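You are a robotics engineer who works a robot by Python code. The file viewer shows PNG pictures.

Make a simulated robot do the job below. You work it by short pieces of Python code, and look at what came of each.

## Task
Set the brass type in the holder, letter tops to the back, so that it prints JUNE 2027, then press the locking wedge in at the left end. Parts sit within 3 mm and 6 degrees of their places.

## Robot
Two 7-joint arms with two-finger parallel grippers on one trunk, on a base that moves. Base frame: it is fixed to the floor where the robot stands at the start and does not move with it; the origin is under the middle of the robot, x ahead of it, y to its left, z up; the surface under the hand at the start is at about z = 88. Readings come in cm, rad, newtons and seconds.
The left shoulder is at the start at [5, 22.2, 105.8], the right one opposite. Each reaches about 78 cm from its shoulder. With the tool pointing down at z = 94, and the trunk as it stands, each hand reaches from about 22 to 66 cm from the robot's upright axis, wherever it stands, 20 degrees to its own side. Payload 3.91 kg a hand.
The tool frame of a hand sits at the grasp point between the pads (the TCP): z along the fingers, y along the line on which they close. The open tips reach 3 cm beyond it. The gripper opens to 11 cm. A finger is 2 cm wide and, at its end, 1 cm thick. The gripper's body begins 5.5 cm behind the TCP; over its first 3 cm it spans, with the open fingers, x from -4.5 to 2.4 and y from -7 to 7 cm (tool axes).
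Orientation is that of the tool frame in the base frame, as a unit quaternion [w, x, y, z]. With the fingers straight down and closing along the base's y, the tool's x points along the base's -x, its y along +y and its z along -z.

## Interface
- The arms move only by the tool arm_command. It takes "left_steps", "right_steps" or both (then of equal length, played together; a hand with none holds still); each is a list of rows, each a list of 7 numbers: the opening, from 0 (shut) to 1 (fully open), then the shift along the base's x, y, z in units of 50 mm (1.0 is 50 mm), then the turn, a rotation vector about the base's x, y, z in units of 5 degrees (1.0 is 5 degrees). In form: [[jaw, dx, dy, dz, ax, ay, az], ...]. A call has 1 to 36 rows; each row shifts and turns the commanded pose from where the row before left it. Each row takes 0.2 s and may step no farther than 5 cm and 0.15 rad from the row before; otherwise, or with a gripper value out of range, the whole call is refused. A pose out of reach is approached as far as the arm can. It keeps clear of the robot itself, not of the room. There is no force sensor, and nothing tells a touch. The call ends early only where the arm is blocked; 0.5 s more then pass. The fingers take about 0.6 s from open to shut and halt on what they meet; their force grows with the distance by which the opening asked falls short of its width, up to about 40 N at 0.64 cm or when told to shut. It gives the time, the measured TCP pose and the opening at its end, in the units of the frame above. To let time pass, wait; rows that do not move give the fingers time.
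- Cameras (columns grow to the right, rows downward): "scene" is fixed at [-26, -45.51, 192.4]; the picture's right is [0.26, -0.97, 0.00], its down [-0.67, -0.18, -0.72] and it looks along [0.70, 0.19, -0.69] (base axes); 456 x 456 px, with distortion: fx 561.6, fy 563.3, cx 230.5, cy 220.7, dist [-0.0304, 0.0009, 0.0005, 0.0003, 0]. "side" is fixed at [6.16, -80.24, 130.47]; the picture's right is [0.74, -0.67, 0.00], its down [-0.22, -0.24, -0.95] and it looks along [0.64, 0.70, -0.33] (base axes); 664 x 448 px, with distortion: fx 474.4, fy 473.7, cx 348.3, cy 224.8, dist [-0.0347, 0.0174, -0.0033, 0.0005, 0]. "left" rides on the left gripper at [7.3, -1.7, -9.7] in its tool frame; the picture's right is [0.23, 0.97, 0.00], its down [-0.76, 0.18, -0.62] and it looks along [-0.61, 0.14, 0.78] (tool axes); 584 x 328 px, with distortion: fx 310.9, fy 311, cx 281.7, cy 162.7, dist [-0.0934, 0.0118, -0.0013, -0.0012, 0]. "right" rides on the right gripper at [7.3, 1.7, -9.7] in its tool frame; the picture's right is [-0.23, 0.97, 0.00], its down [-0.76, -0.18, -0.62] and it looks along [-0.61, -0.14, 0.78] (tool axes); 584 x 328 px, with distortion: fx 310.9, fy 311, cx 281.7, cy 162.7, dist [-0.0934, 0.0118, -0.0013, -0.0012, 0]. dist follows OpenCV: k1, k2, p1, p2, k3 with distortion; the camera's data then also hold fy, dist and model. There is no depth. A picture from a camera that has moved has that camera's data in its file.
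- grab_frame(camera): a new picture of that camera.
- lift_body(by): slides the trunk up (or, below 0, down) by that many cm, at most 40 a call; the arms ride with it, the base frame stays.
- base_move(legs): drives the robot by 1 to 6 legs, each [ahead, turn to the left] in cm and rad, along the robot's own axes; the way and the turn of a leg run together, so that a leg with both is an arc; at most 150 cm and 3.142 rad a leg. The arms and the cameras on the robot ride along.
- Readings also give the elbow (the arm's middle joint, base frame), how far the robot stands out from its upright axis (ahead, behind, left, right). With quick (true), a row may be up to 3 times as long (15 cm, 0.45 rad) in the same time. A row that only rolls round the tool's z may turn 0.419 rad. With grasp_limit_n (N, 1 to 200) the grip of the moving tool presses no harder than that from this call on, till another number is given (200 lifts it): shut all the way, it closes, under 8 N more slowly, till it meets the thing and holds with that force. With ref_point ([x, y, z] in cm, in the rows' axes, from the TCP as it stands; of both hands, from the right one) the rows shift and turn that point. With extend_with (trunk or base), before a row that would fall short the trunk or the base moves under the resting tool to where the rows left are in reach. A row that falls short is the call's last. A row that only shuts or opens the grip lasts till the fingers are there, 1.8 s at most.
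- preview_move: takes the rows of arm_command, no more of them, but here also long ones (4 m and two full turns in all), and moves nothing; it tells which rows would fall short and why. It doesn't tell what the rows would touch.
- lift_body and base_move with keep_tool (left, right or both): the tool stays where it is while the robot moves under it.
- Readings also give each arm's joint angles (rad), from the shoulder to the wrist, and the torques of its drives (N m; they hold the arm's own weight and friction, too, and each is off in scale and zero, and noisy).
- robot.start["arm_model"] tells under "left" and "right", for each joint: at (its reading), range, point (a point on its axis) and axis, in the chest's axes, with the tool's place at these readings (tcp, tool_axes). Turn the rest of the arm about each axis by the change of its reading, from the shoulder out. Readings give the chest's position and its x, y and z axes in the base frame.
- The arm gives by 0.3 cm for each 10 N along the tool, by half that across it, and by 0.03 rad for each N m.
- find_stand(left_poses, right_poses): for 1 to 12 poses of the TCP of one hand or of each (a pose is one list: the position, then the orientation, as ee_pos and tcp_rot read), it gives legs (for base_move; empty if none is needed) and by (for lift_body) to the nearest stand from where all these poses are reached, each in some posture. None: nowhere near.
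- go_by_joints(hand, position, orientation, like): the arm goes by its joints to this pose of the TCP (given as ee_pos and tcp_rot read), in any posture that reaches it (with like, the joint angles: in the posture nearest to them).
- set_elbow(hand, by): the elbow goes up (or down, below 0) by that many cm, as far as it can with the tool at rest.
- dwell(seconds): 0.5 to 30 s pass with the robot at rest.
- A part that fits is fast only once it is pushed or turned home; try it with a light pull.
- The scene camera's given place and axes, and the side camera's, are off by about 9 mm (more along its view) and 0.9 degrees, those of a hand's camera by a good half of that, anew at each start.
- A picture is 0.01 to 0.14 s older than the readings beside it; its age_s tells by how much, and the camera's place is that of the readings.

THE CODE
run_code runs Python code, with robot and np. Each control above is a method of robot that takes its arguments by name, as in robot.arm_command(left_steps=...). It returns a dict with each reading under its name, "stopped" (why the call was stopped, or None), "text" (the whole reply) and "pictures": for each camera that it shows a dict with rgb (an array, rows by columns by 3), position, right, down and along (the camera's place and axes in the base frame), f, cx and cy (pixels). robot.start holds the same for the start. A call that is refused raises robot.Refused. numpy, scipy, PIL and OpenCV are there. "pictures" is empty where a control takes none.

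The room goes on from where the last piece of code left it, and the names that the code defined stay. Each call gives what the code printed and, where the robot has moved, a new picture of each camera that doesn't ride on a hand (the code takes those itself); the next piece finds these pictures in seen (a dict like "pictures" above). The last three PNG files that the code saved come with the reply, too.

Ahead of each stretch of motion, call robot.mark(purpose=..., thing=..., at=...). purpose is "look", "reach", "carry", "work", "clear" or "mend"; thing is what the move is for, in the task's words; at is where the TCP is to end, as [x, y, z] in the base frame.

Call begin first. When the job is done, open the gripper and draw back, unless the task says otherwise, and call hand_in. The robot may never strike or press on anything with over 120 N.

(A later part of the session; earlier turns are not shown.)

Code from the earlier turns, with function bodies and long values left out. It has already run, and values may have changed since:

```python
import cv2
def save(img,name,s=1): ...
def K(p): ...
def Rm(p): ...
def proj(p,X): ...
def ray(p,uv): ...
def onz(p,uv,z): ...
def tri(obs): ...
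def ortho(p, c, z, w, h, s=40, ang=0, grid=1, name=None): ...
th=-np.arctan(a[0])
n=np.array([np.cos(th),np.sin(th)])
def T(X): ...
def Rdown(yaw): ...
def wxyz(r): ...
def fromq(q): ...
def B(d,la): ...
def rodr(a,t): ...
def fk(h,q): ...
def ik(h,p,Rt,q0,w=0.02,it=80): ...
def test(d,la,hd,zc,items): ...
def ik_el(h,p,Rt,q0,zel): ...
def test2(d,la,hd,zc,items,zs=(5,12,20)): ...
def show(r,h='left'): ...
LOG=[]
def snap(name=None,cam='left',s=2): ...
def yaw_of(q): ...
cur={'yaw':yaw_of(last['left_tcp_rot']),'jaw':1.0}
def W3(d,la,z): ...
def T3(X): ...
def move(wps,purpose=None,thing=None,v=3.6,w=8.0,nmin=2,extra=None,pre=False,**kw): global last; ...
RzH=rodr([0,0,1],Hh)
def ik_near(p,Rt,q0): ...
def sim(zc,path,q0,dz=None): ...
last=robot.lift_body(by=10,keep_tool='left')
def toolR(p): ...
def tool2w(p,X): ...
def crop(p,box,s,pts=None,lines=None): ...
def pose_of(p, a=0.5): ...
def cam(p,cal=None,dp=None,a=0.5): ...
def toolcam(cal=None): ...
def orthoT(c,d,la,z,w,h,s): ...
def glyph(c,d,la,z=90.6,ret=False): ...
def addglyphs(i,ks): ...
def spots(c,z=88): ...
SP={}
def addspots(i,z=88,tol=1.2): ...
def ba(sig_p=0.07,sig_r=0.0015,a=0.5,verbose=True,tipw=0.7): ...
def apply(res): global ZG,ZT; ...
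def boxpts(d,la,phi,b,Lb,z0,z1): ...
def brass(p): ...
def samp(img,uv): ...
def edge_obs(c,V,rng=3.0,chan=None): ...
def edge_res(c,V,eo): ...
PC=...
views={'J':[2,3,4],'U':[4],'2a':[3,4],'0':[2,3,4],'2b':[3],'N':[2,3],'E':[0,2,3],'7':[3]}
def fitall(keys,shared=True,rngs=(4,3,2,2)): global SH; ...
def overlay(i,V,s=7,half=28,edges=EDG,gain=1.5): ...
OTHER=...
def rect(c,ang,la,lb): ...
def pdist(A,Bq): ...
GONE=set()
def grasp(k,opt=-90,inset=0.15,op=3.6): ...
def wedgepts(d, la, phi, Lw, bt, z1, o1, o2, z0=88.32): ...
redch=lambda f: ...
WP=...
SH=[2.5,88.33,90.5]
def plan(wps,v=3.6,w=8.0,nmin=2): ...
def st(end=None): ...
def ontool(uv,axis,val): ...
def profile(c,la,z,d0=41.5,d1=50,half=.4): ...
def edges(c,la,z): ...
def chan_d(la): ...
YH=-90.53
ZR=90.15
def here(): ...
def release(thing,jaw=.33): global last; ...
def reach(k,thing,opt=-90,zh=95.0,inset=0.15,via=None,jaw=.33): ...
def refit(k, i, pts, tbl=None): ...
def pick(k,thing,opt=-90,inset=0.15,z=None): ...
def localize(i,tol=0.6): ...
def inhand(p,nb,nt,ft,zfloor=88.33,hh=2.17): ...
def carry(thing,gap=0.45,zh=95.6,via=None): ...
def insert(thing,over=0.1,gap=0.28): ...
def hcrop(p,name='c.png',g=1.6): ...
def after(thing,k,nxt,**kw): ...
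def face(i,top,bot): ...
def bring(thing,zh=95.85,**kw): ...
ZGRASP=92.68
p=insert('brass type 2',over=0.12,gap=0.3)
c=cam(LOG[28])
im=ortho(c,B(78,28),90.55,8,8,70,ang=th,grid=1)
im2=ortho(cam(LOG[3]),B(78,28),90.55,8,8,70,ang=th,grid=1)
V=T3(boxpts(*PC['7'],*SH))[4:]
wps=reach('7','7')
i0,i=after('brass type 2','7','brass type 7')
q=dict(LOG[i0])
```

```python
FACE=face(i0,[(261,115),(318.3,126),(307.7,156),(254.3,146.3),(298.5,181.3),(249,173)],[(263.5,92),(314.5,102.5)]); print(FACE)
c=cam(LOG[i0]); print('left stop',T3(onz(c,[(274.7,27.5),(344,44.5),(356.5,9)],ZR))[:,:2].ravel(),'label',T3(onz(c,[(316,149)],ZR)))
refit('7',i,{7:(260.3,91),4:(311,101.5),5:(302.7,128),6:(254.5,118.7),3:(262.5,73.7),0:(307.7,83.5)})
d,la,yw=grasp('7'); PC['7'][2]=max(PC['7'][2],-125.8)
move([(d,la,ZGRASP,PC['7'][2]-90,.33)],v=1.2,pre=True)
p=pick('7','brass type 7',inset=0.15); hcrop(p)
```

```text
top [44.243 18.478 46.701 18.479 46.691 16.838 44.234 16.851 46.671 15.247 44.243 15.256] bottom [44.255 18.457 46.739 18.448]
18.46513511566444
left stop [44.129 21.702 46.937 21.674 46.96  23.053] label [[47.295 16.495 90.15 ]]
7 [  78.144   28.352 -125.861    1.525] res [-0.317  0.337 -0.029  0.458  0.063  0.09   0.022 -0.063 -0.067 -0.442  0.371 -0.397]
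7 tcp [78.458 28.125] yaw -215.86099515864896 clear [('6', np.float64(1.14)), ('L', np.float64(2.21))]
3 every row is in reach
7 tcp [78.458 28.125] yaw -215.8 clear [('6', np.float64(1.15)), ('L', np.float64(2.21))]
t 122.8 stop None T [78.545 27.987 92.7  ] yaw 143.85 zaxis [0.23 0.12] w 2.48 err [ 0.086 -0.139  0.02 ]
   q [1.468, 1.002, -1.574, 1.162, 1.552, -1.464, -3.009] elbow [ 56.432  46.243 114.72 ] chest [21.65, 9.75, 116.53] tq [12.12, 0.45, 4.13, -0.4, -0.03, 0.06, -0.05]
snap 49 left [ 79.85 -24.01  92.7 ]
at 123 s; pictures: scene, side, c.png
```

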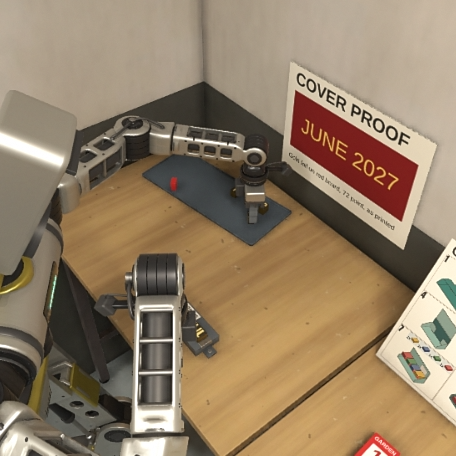

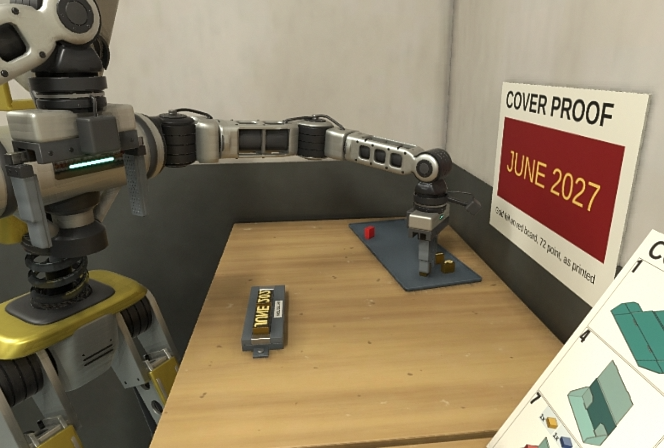

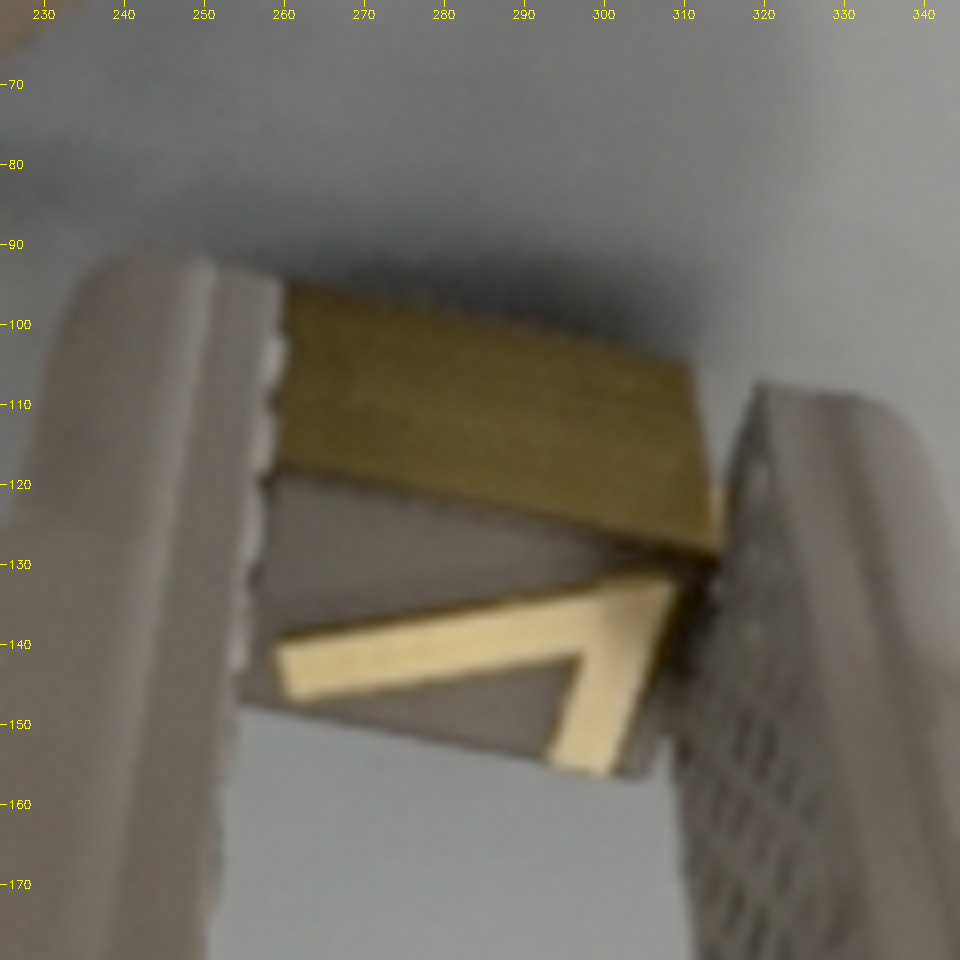

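```python
H=inhand(LOG[-1],[(260.3,94.3),(311,105)],[(258.5,117.3),(314.7,128.5)],[(254,147.5),(305.7,157.3)]); print(H)
# more table spots near the left end, for locating the hand there
for j in (30,35,40,45):
    c=cam(LOG[j])
    for s_ in spots(c,ZT):
        if min(np.linalg.norm(v[:2]-s_[:2]) for v in SP.values())>1.2 and T3(s_)[0]>36: SP['s%d'%len(SP)]=s_; print(j,T3(s_))
bring('brass type 7',zh=95.95)
```

```text
zb 4.3231509882543975 near bottom [ 0.322 -1.239  0.317  1.238] near top [ 0.364 -1.205  0.363  1.216] far top [-1.198 -1.122 -1.213  1.263]
{'zb': np.float64(4.3231509882543975), 'xn': np.float64(0.36334763789462743), 'xf': np.float64(-1.2051878272006284), 'w': np.float64(1.5685354650952559)}
every row is in reach
t 128.3 stop None T [45.568 20.159 95.96 ] yaw -90.93 zaxis [-0.1   0.05] w 2.48 err [0.067 0.039 0.01 ]
   q [1.553, 1.035, -1.611, 2.447, 1.525, -1.543, 0.424] elbow [ 56.193  46.787 115.92 ] chest [21.69, 9.84, 116.06] tq [8.53, 0.84, 3.76, 0.2, 0.14, -0.05, -0.05]
snap 50 left [ 48.65 -10.77  95.96]
loc ['s2', 's7'] res [-0.3 -0.1  0.2  0.1] dp [ 0.038 -0.047 -0.014] pose [45.557 20.205 95.918]
21.97 mid 45.52 [(42.52, 2.7), (43.94, -5.0), (44.06, 10.5), (44.18, -4.1), (46.88, -5.0), (48.92, 8.7)]
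22.97 mid 45.53 [(42.48, -2.5), (43.9, -2.7), (44.06, 4.5), (46.9, -3.7), (48.76, 3.4), (48.9, 7.1)]
at 128 s; pictures: scene, side, left.png
```

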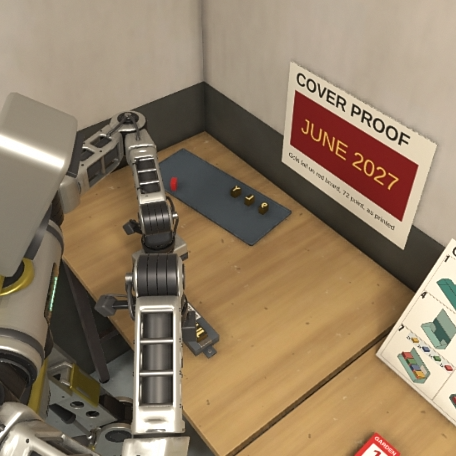

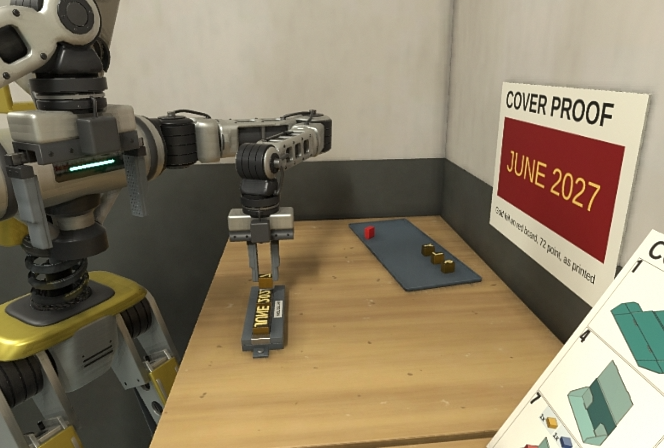

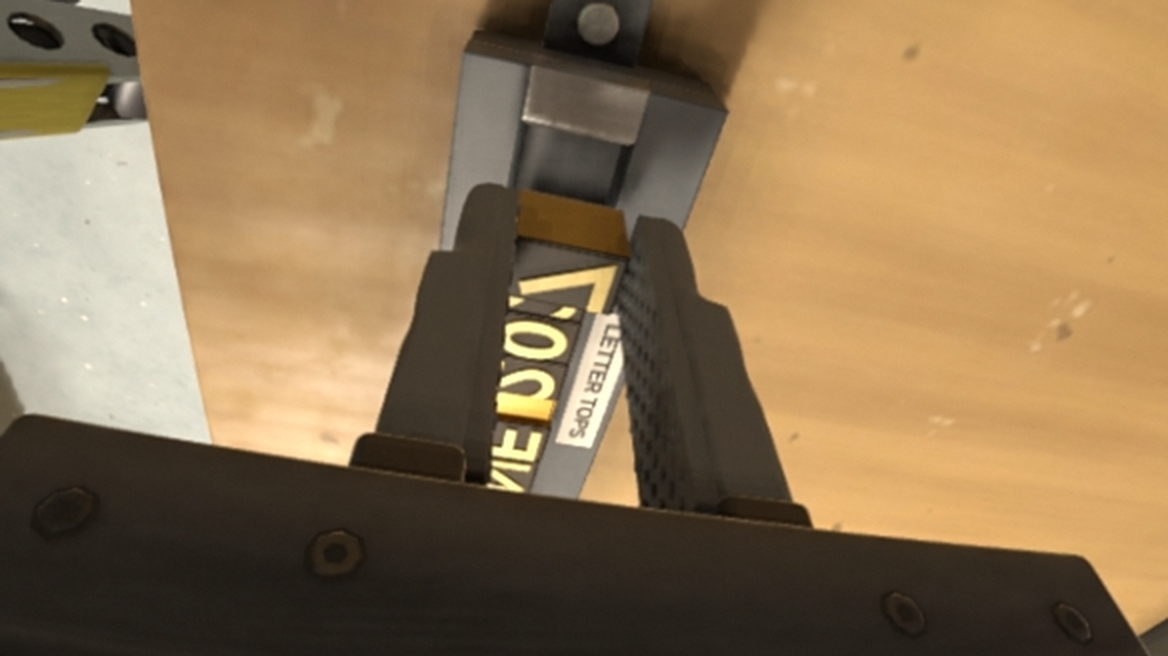

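```python
LOG[-1]['dp'][:2]+=0.04*n
p=insert('brass type 7',over=0.22,gap=0.33)
save(crop(p,(215,30,385,215),6),'c.png')
```

```text
t 129.9 stop None T [45.68  19.534 93.42 ] yaw -90.32 zaxis [-0.15  0.46] w 2.48 err [ 0.179  0.091 -0.073]
   q [1.491, 0.997, -1.651, 2.417, 1.436, -1.511, 0.447] elbow [ 56.734  46.204 114.64 ] chest [21.7, 9.9, 116.34] tq [8.42, -1.61, 4.42, -0.3, -0.57, 1.03, 0.01]
snap 51 left [ 48.37 -11.34  93.42]
loc ['s2', 's6', 's7'] res [-0.2  0.4  0.4  0.1 -0.2 -0.3] dp [-0.065  0.001  0.015] pose [45.551 19.613 93.458]
far face 18.43386239551104 FACE 18.46513511566444 bottom 89.13465582097231
at 130 s; pictures: scene, side, c.png
```

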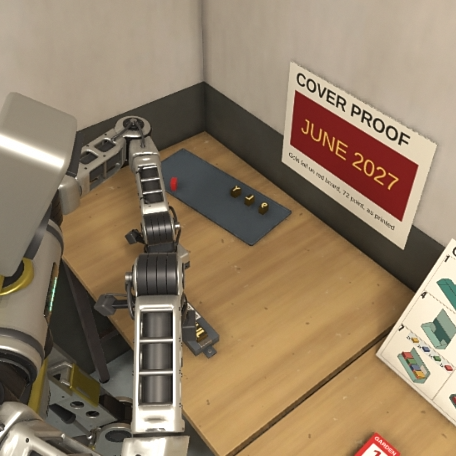

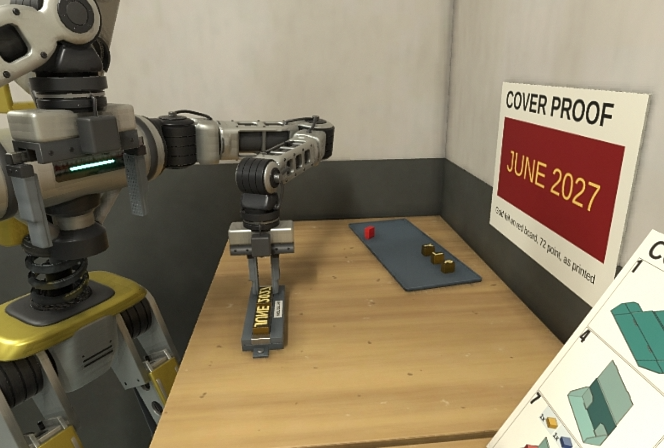

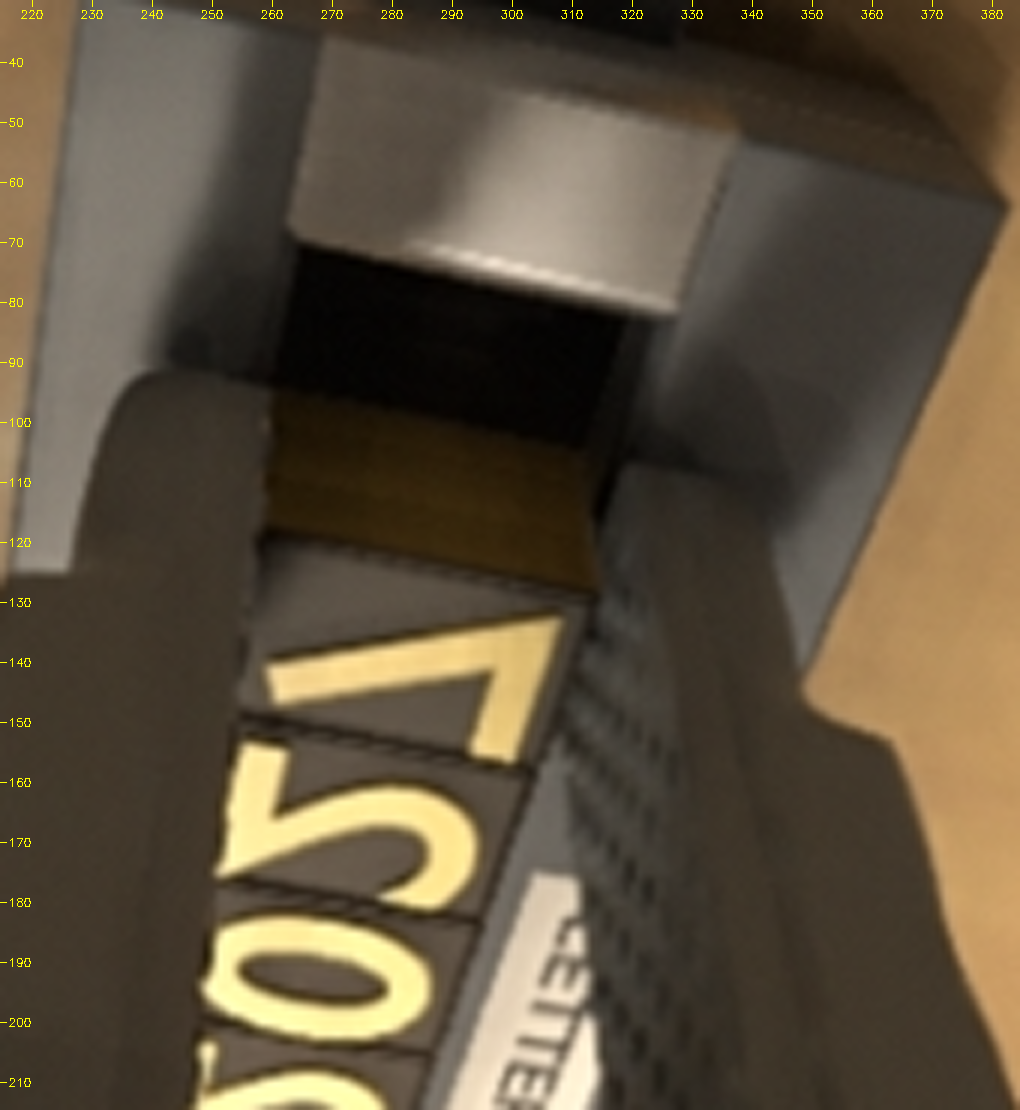

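```python
def wov(i,s=6,half=42):
    c=cam(LOG[i]); uv=proj(c,wedgepts(*WP)); m=uv.mean(0).astype(int); x0=int(np.clip(m[0]-half,0,584-2*half)); y0=int(np.clip(m[1]-half,0,328-2*half))
    q=dict(c); q['rgb']=(255*(c['rgb']/255.)**(1/1.5)).astype(np.uint8)
    return crop(q,(x0,y0,x0+2*half,y0+2*half),s,pts=uv)
save(np.vstack([np.hstack([wov(i,5,44) for i in ii]) for ii in ((6,7,13),(33,43,44))]),'c.png')
```

```text
at 130 s; pictures: c.png
```

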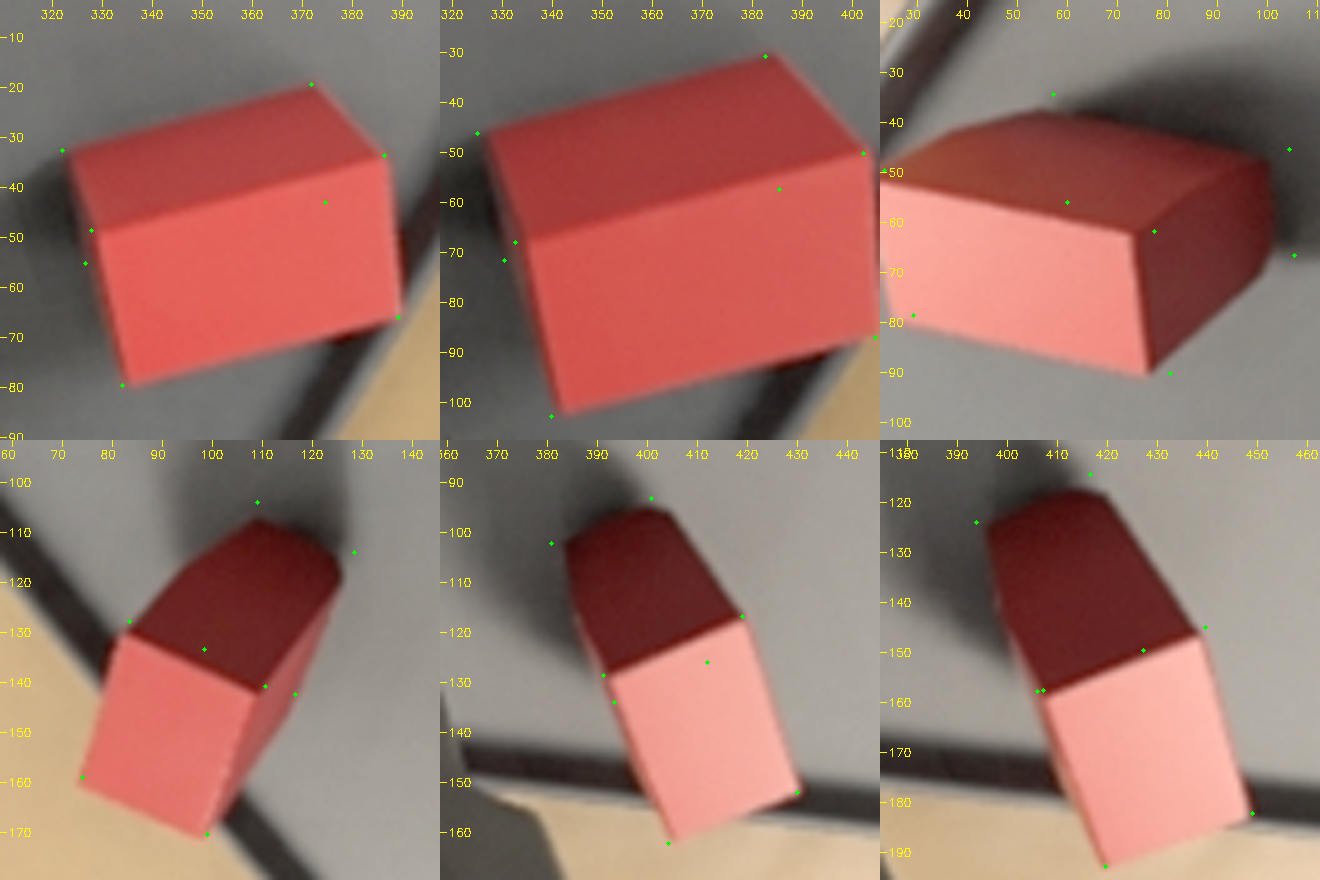

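```python
OTHER['W']=[70.0,51.86,46.3,1.44]
release('brass type 7')
p=snap(); c=localize(len(LOG)-1); i0=len(LOG)-1
q=dict(p); q['rgb']=(255*(p['rgb']/255.)**(1/1.4)).astype(np.uint8)
save(crop(q,(215,25,395,205),6),'a.png')
wps=reach('W','locking wedge',zh=95.5,via=np.array([61,33.5])); rows,_,_=plan(wps); t=robot.preview_move(left_steps=rows)['text']; print(t)
if 'every row is in reach' in t:
    move(wps,'reach','locking wedge')
    p=snap('left.png'); i=len(LOG)-1
    save(overlay(i,wedgepts(*WP),8,half=55,gain=1.1),'c.png')
```

```text
t 130.5 stop None T [45.576 19.321 93.52 ] yaw -90.32 zaxis [-0.   -0.26] w 3.67 
   q [1.489, 0.997, -1.649, 2.417, 1.429, -1.503, 0.447] elbow [ 56.654  45.959 114.55 ] chest [21.67, 9.85, 116.34] tq [7.72, 1.0, 3.64, 0.46, -0.06, 0.13, -0.04]
snap 52 left [ 48.16 -11.45  93.52]
loc ['s2'] res [-0.1  0.1] dp [-0.052 -0.099 -0.006] pose [45.521 19.299 93.501]
W tcp [69.689 52.157] yaw -43.7 clear [('Y', np.float64(15.69)), ('L', np.float64(19.55))]
every row is in reach
t 133.9 stop None T [69.775 52.138 95.53 ] yaw -43.35 zaxis [-0.11  0.01] w 3.67 err [ 0.085 -0.019  0.03 ]
   q [1.461, 1.728, -1.504, 1.559, 1.588, -1.531, -0.326] elbow [ 42.922  62.275 115.78 ] chest [21.68, 9.83, 115.2] tq [3.75, 2.35, 4.86, -0.13, -0.06, 0.11, 0.03]
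snap 53 left [87.1   0.64 95.53]
at 134 s; pictures: scene, side, a.png, left.png, c.png
```

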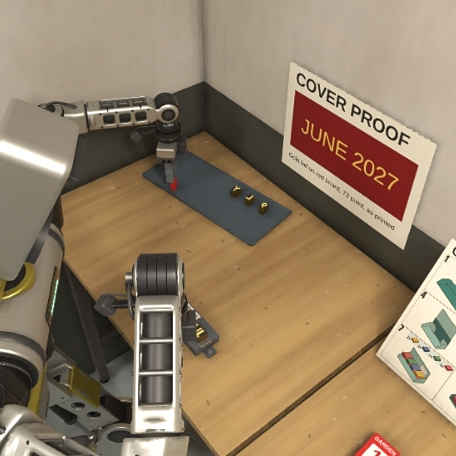

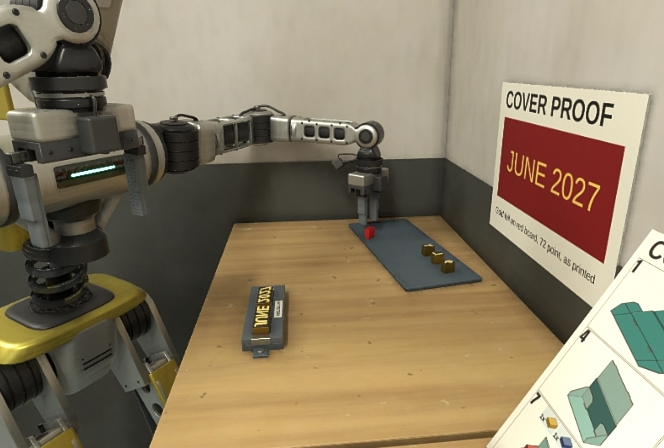

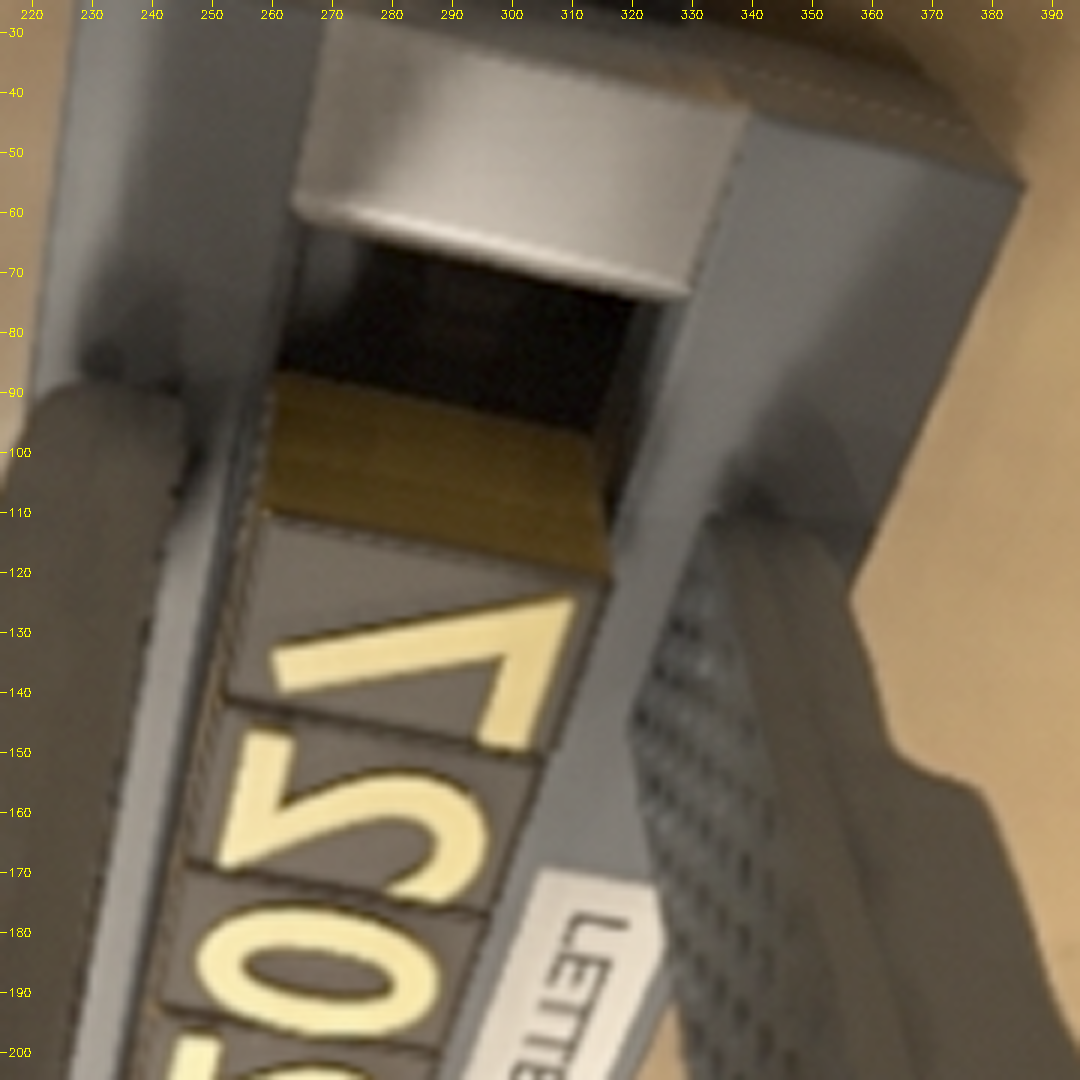

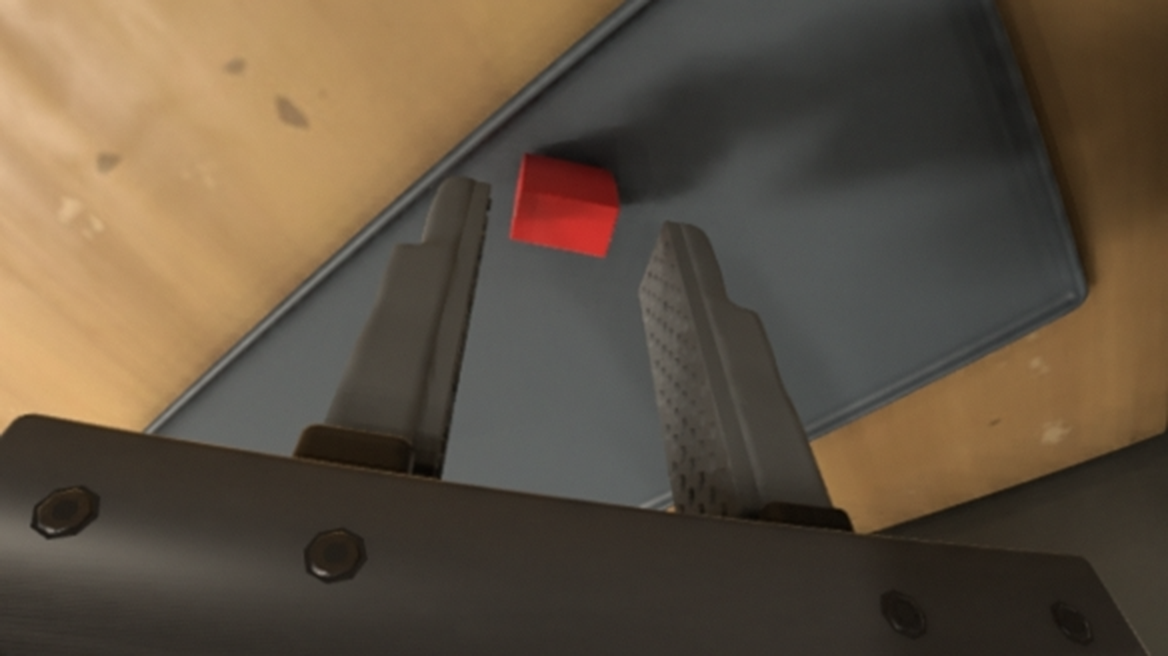

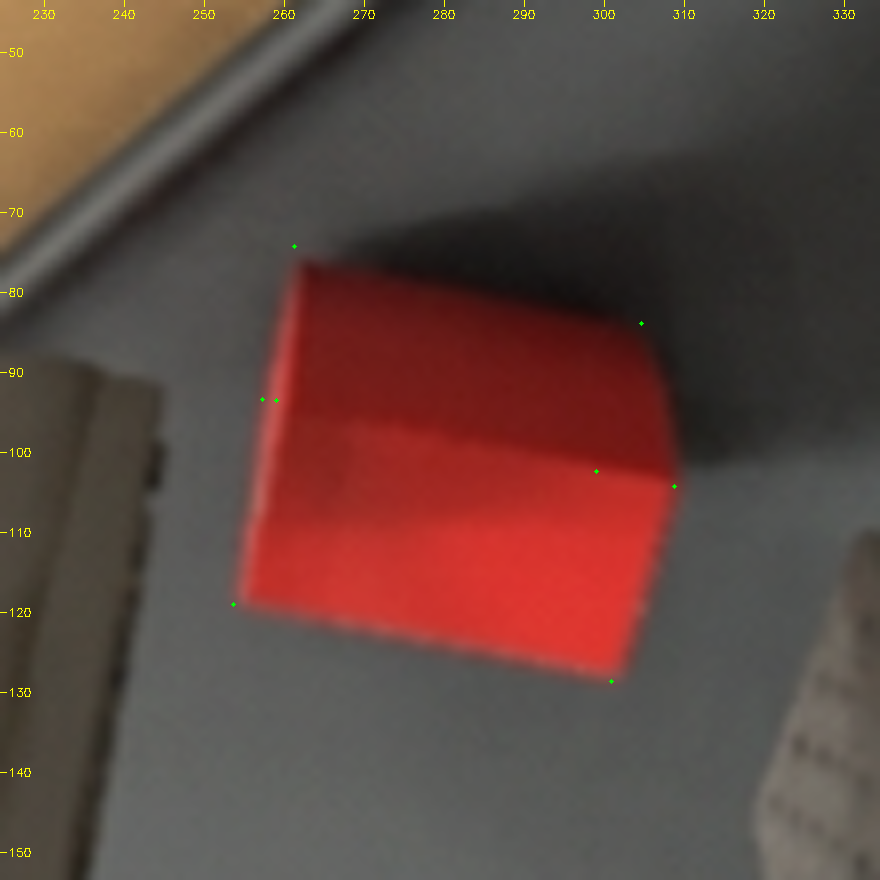

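```python
FACE=face(i0,[(258.3,109),(316.5,120.5),(305.5,151),(252,141),(296.5,177),(245.5,168)],[(261,86),(312,96.5)]); print(FACE)
c=cam(LOG[i0]); print('left stop',T3(onz(c,[(263.5,61.3),(329.5,75.5),(340,43),(385.5,55.7)],ZR))[:,:2].ravel(),'label',T3(onz(c,[(304.5,169.3)],ZR)))
c=cam(LOG[i]); tp=T3(onz(c,[(260,93.7),(309.3,104),(301.7,128.3),(254.5,118.7)],91.0)); print(tp)
cen=tp[:,:2].mean(0); e=(tp[1]-tp[0]+tp[2]-tp[3])[:2]/2; wv=(tp[0]-tp[3]+tp[1]-tp[2])[:2]/2
OTHER['W']=[cen[0],cen[1],np.degrees(np.arctan2(e[1],e[0])),np.linalg.norm(wv)]; print(OTHER['W'],np.linalg.norm(e))
d,la,yw=grasp('W',inset=0.22)
move([(d,la,93.05,yw,cur['jaw'])],'reach','locking wedge',v=1.2,extra=[[0,0,0,0,0,0,0]],grasp_limit_n=40)
p=snap(); GONE.add('W'); hcrop(p,g=1.3)
```

```text
top [44.243 20.03  46.708 20.026 46.679 18.39  44.248 18.407 46.67  16.79  44.195 16.815] bottom [44.239 20.023 46.687 20.024]
20.025810454523587
left stop [44.111 21.591 46.922 21.599 46.913 22.998 48.891 22.947] label [[47.243 16.401 90.15 ]]
[[68.669 51.512 91.   ]
 [70.338 53.284 91.   ]
 [71.38  52.307 91.   ]
 [69.682 50.532 91.   ]]
[np.float64(70.01735676395913), np.float64(51.90889673423239), np.float64(46.48845214302364), np.float64(1.418784693464545)] 2.4451257280342733
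W tcp [69.647 52.26 ] yaw -43.51154785697636 clear [('Y', np.float64(15.79)), ('L', np.float64(19.64))]
t 135.6 stop None T [69.607 52.163 92.98 ] yaw -43.51 zaxis [-0.11  0.12] w 2.35 err [-0.04  -0.097 -0.07 ]
   q [1.421, 1.724, -1.553, 1.56, 1.593, -1.445, -0.325] elbow [ 43.351  62.181 115.56 ] chest [21.69, 9.83, 115.2] tq [3.57, 3.07, 4.77, -0.32, -0.01, 0.07, 0.0]
snap 54 left [86.98  0.76 92.98]
at 136 s; pictures: scene, side, c.png
```

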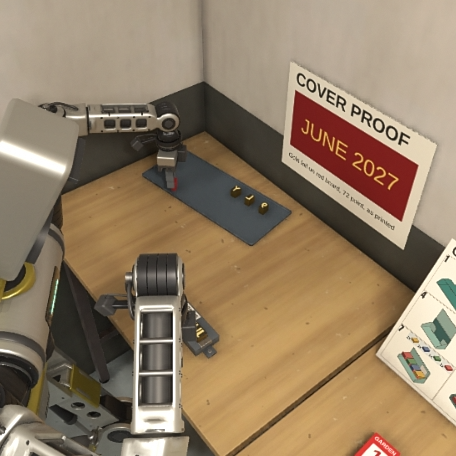

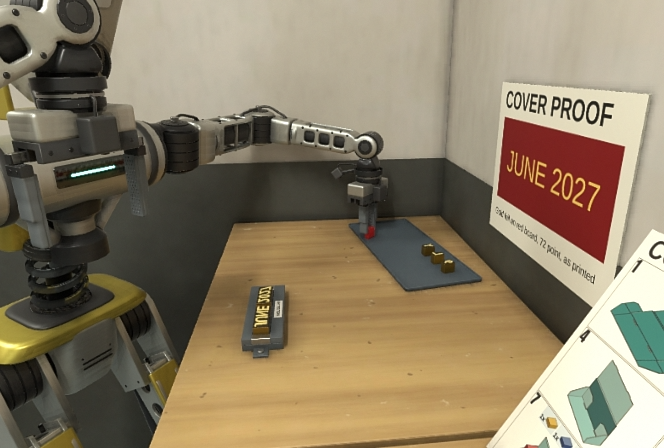

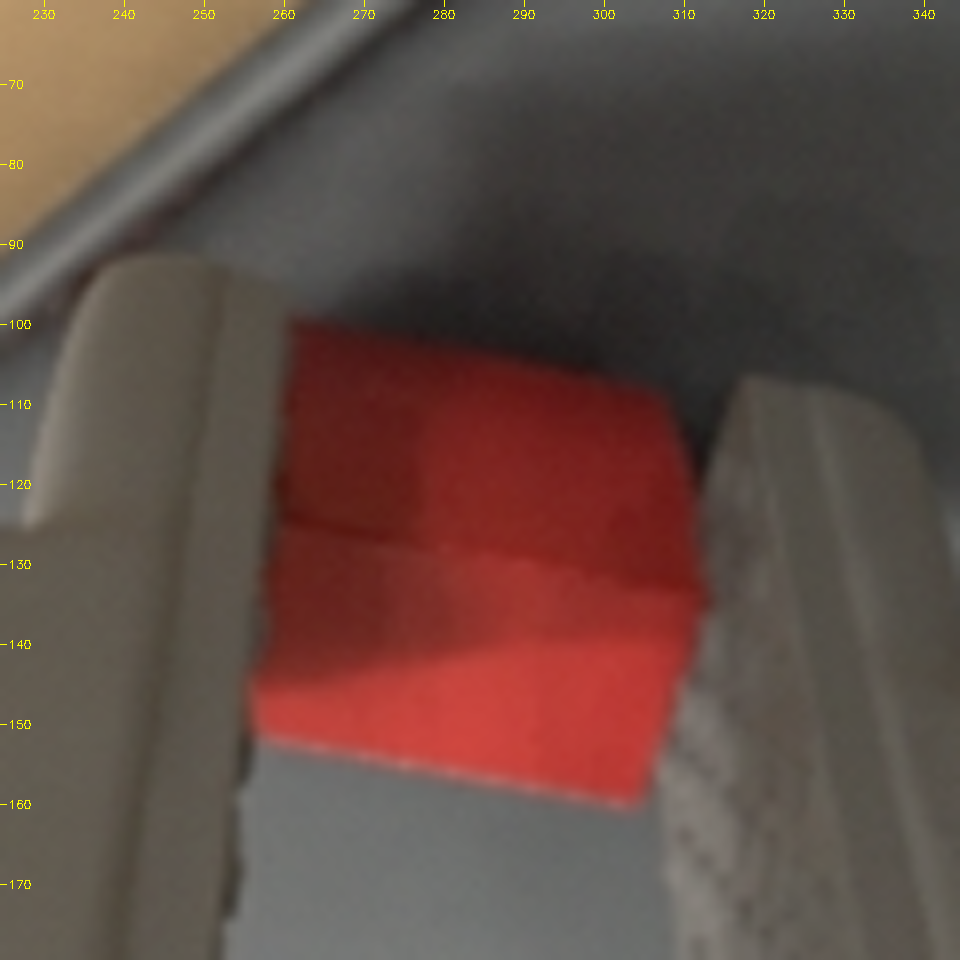

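```python
H=inhand(LOG[-1],[(260.5,99),(307.5,109)],[(259,123.5),(313,134)],[(256,151.5),(304.5,161)],hh=2.67); print(H)
xc=.5*(H['xn']+H['xf']); GAPC=20.885; la=GAPC-xc; d=chan_d(GAPC); print(xc,la,d)
h,y0,_=here()
wps=[(h[0]-.05,h[1]-.05,h[2]+3.2,y0,0,2),(61,35,99,-65,0),(d+1.5,la+.7,97.6,YH,0),(d,la,96.4,YH,0)]
rows,_,_=plan(wps+[(d,la,93.3,YH,0)]); t=robot.preview_move(left_steps=rows)['text']; print(t)
if 'every row is in reach' in t:
    move(wps,'carry','locking wedge')
    p=snap('left.png'); c=localize(len(LOG)-1)
    q=dict(p); q['rgb']=(255*(p['rgb']/255.)**(1/1.4)).astype(np.uint8)
    save(crop(q,(215,25,395,205),6),'a.png')
```

```text
zb 4.699520724367289 near bottom [-0.111 -1.169 -0.126  1.215] near top [ 0.151 -1.137  0.155  1.192] far top [-1.303 -1.005 -1.339  1.235]
{'zb': np.float64(4.699520724367289), 'xn': np.float64(0.15276087940692173), 'xf': np.float64(-1.3210650368748444), 'w': np.float64(1.4738259162817662)}
-0.5841520787339614 21.469152078733963 45.507742
every row is in reach
t 139.2 stop None T [45.589 21.429 96.57 ] yaw -90.78 zaxis [-0.21 -0.15] w 2.35 err [ 0.082 -0.04   0.17 ]
   q [1.421, 1.087, -1.431, 2.482, 1.534, -1.625, 0.405] elbow [ 55.285  48.714 113.58 ] chest [21.7, 9.84, 115.89] tq [7.24, 1.27, 3.59, 0.01, 0.14, 0.11, -0.05]
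snap 55 left [49.42 -9.76 96.57]
loc ['s2', 's7'] res [-0.1  0.1  0.1 -0.1] dp [0.018 0.018 0.024] pose [45.496 21.487 96.567]
at 139 s; pictures: scene, side, left.png, a.png
```

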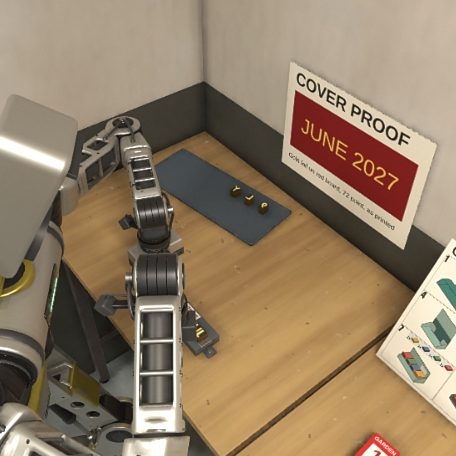

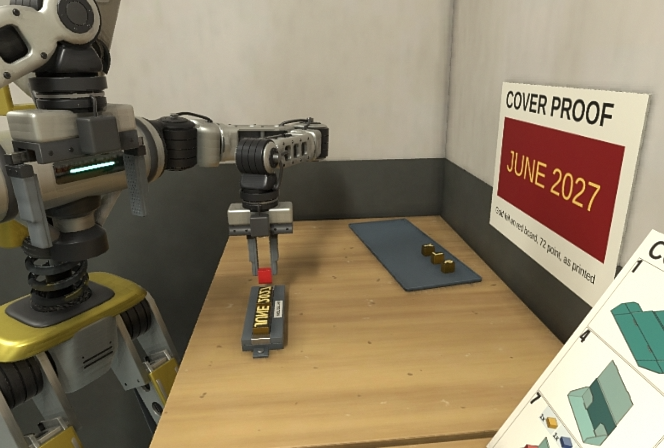

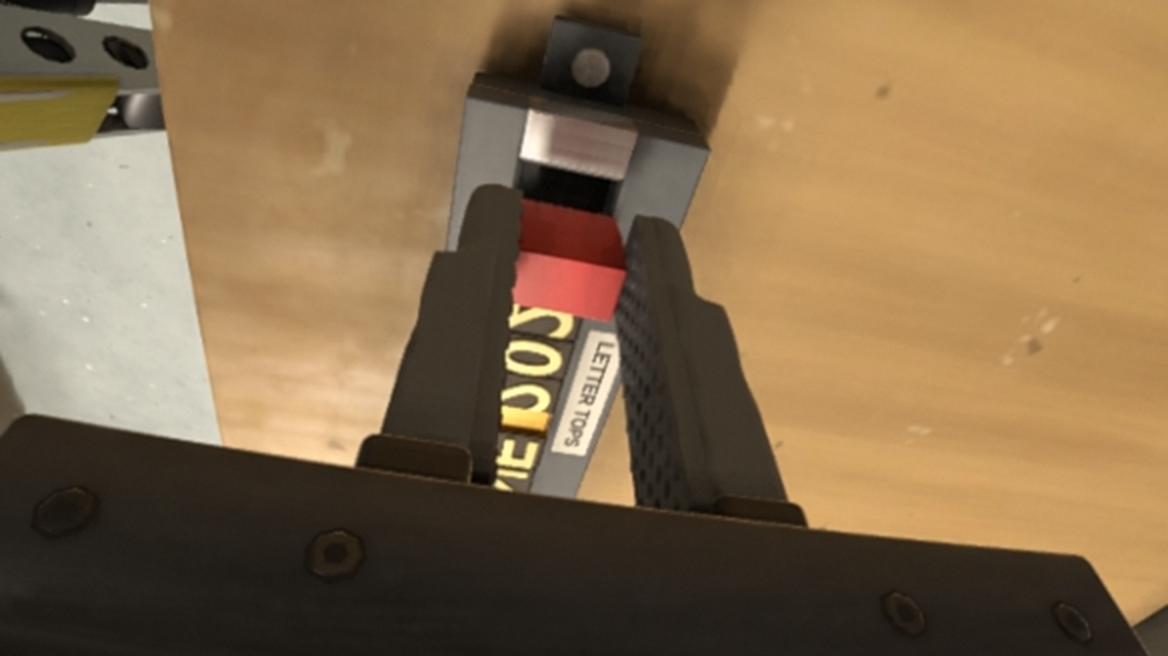

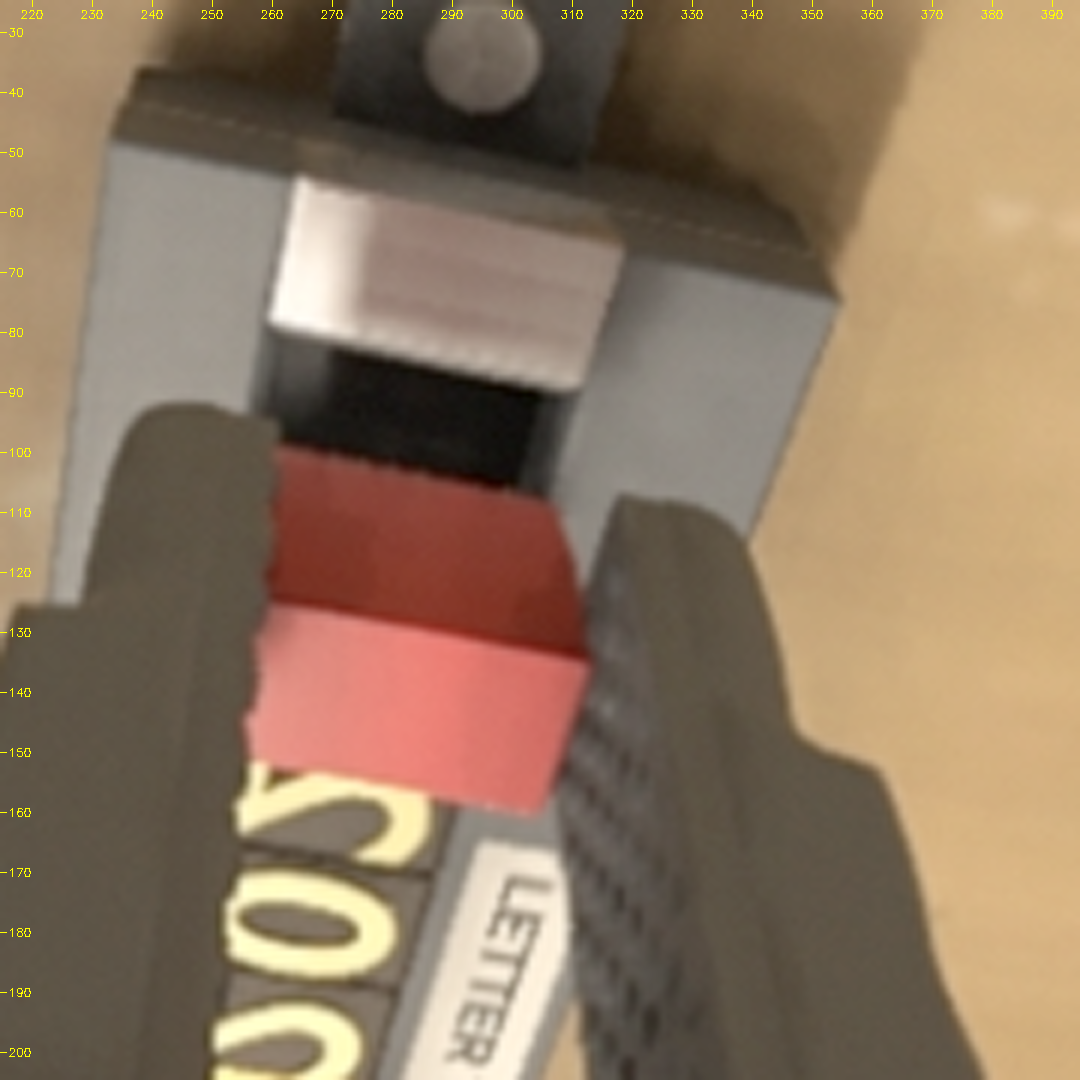

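```python
sp_=T3(onz(c,[(259.5,78.7),(311,90),(264,53.7),(318.5,65.5),(294.3,164.7)],ZR)); print(sp_[:,:2])
offl=sp_[:2,1].mean()-21.67; dmid=sp_[:4,0].mean(); print(offl,dmid)
h,y0,Rt=here(); za=T3(Rt[:,2])
la=GAPC+offl+0.02-xc-za[1]*3.3; d=dmid-0.02-za[0]*4; print(h,d,la)
tq0=np.array(last['left_joint torques'])
move([(d,la,95.7,YH,0,1.5),(d,la,93.88,YH,0,4)],'work','locking wedge',v=0.7)
p=snap(); c=localize(len(LOG)-1)
def force(tq_ref):
    q=last['left_joint angles']; x,Rr,pts,axs=fk('left',q); J=np.cross(axs,(x+Rr[:,2]*3.5)-pts)/100
    dt=np.array(last['left_joint torques'])-tq_ref; F=np.linalg.lstsq(J,-dt,rcond=None)[0]
    print('dtq',dt,'force on tool (depth,lat,z) N',T3(RzH@F))
force(tq0)
q=dict(p); q['rgb']=(255*(p['rgb']/255.)**(1/1.4)).astype(np.uint8)
save(crop(q,(215,45,395,225),6),'a.png')
```

```text
[[44.114 21.638]
 [46.933 21.593]
 [44.105 23.006]
 [46.944 23.002]
 [47.281 16.352]]
-0.054233001261216884 45.52400301806222
[45.496 21.487 96.567] 45.51630303086726 21.444955736309367
t 140.8 stop None T [45.576 21.481 93.82 ] yaw -90.78 zaxis [-0.21 -0.15] w 2.35 err [ 0.06   0.036 -0.06 ]
   q [1.351, 1.087, -1.48, 2.471, 1.426, -1.581, 0.394] elbow [ 54.868  48.841 112.76 ] chest [21.69, 9.84, 115.89] tq [6.86, 1.33, 3.2, 0.24, -0.09, 0.13, -0.04]
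snap 56 left [49.44 -9.71 93.82]
loc ['s2', 's7'] res [-0.   0.1  0.  -0. ] dp [ 0.004 -0.032  0.036] pose [45.533 21.434 93.839]
dtq [-0.38  0.06 -0.39  0.23 -0.23  0.02  0.01] force on tool (depth,lat,z) N [ 0.216 -0.172  1.347]
at 141 s; pictures: scene, side, a.png
```

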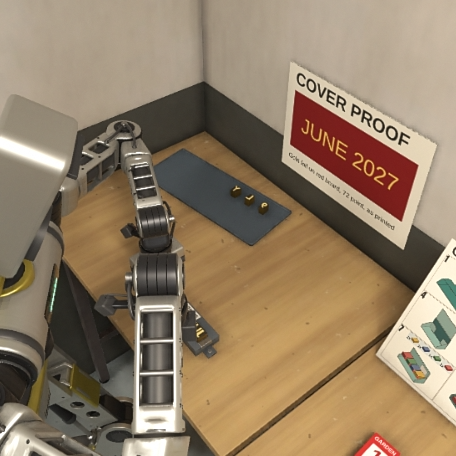

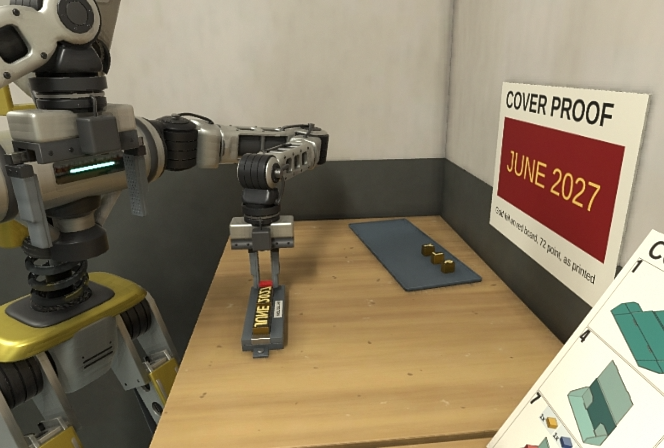

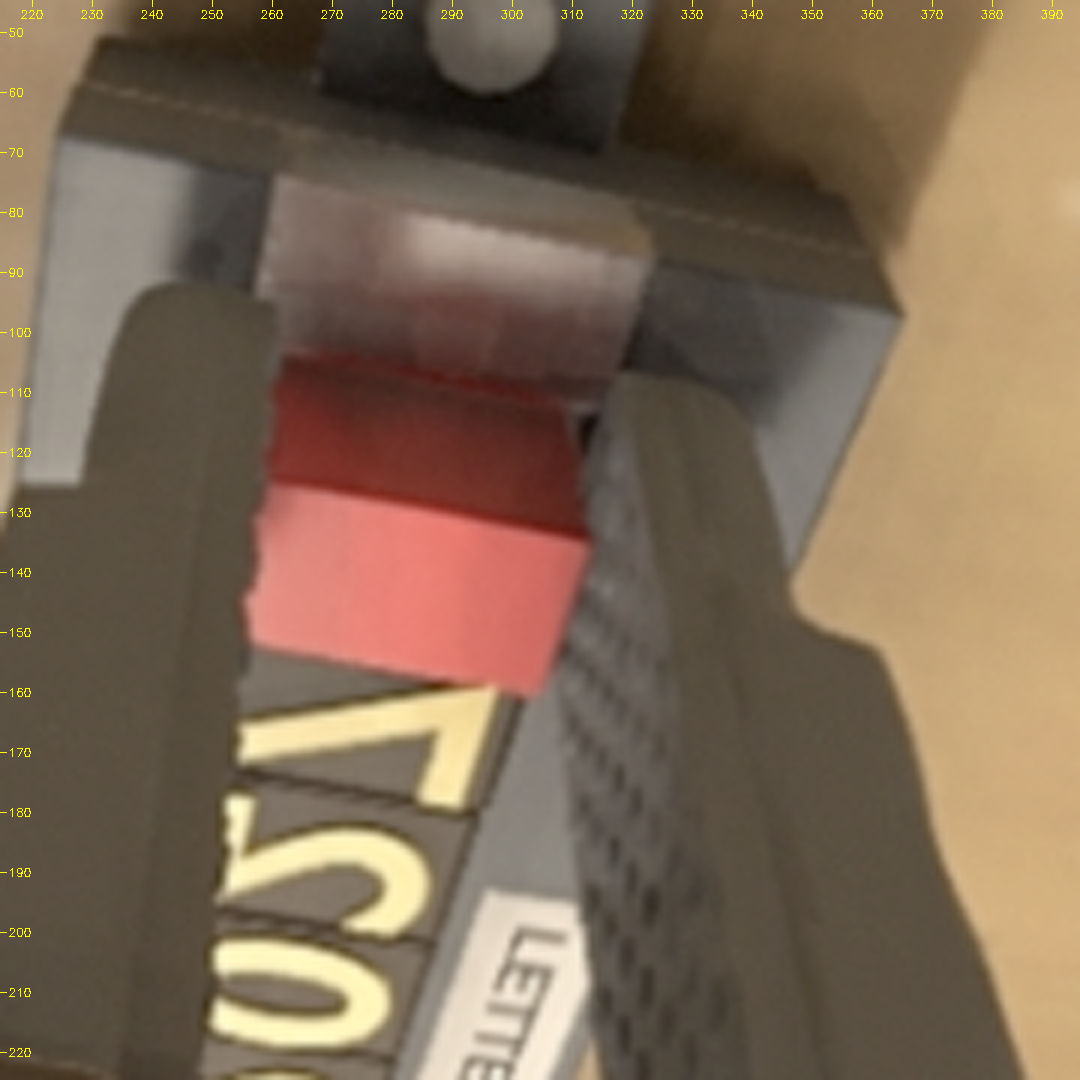

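```python
h,y0,Rt=here()
robot.mark(purpose='work',thing='locking wedge',at=[float(x) for x in W3(h[0],h[1],h[2]-.1)])
last=robot.arm_command(left_steps=[[0,0,0,-.3/5,0,0,0],[0,0,0,-.3/5,0,0,0],[0,0,0,-.2/5,0,0,0]]); st()
p=snap(); c=localize(len(LOG)-1); force(tq0)
q=dict(p); q['rgb']=(255*(p['rgb']/255.)**(1/1.4)).astype(np.uint8)
save(crop(q,(215,45,395,225),6),'a.png')
```

```text
t 141.7 stop None T [45.57  21.539 93.82 ] yaw -90.68 zaxis [ 0.15 -0.21] w 2.35 
   q [1.347, 1.087, -1.478, 2.471, 1.421, -1.581, 0.391] elbow [ 54.868  48.841 112.76 ] chest [21.53, 9.93, 115.94] tq [1.62, 1.34, -0.42, -0.56, -0.69, 0.76, -0.03]
snap 57 left [49.47 -9.66 93.82]
loc ['s2', 's7'] res [-0.3  0.1  0.1  0. ] dp [-0.029 -0.098 -0.007] pose [45.507 21.484 93.843]
dtq [-5.62  0.07 -4.01 -0.57 -0.83  0.65  0.02] force on tool (depth,lat,z) N [ 0.139  2.206 23.321]
at 142 s; pictures: scene, side, a.png
```

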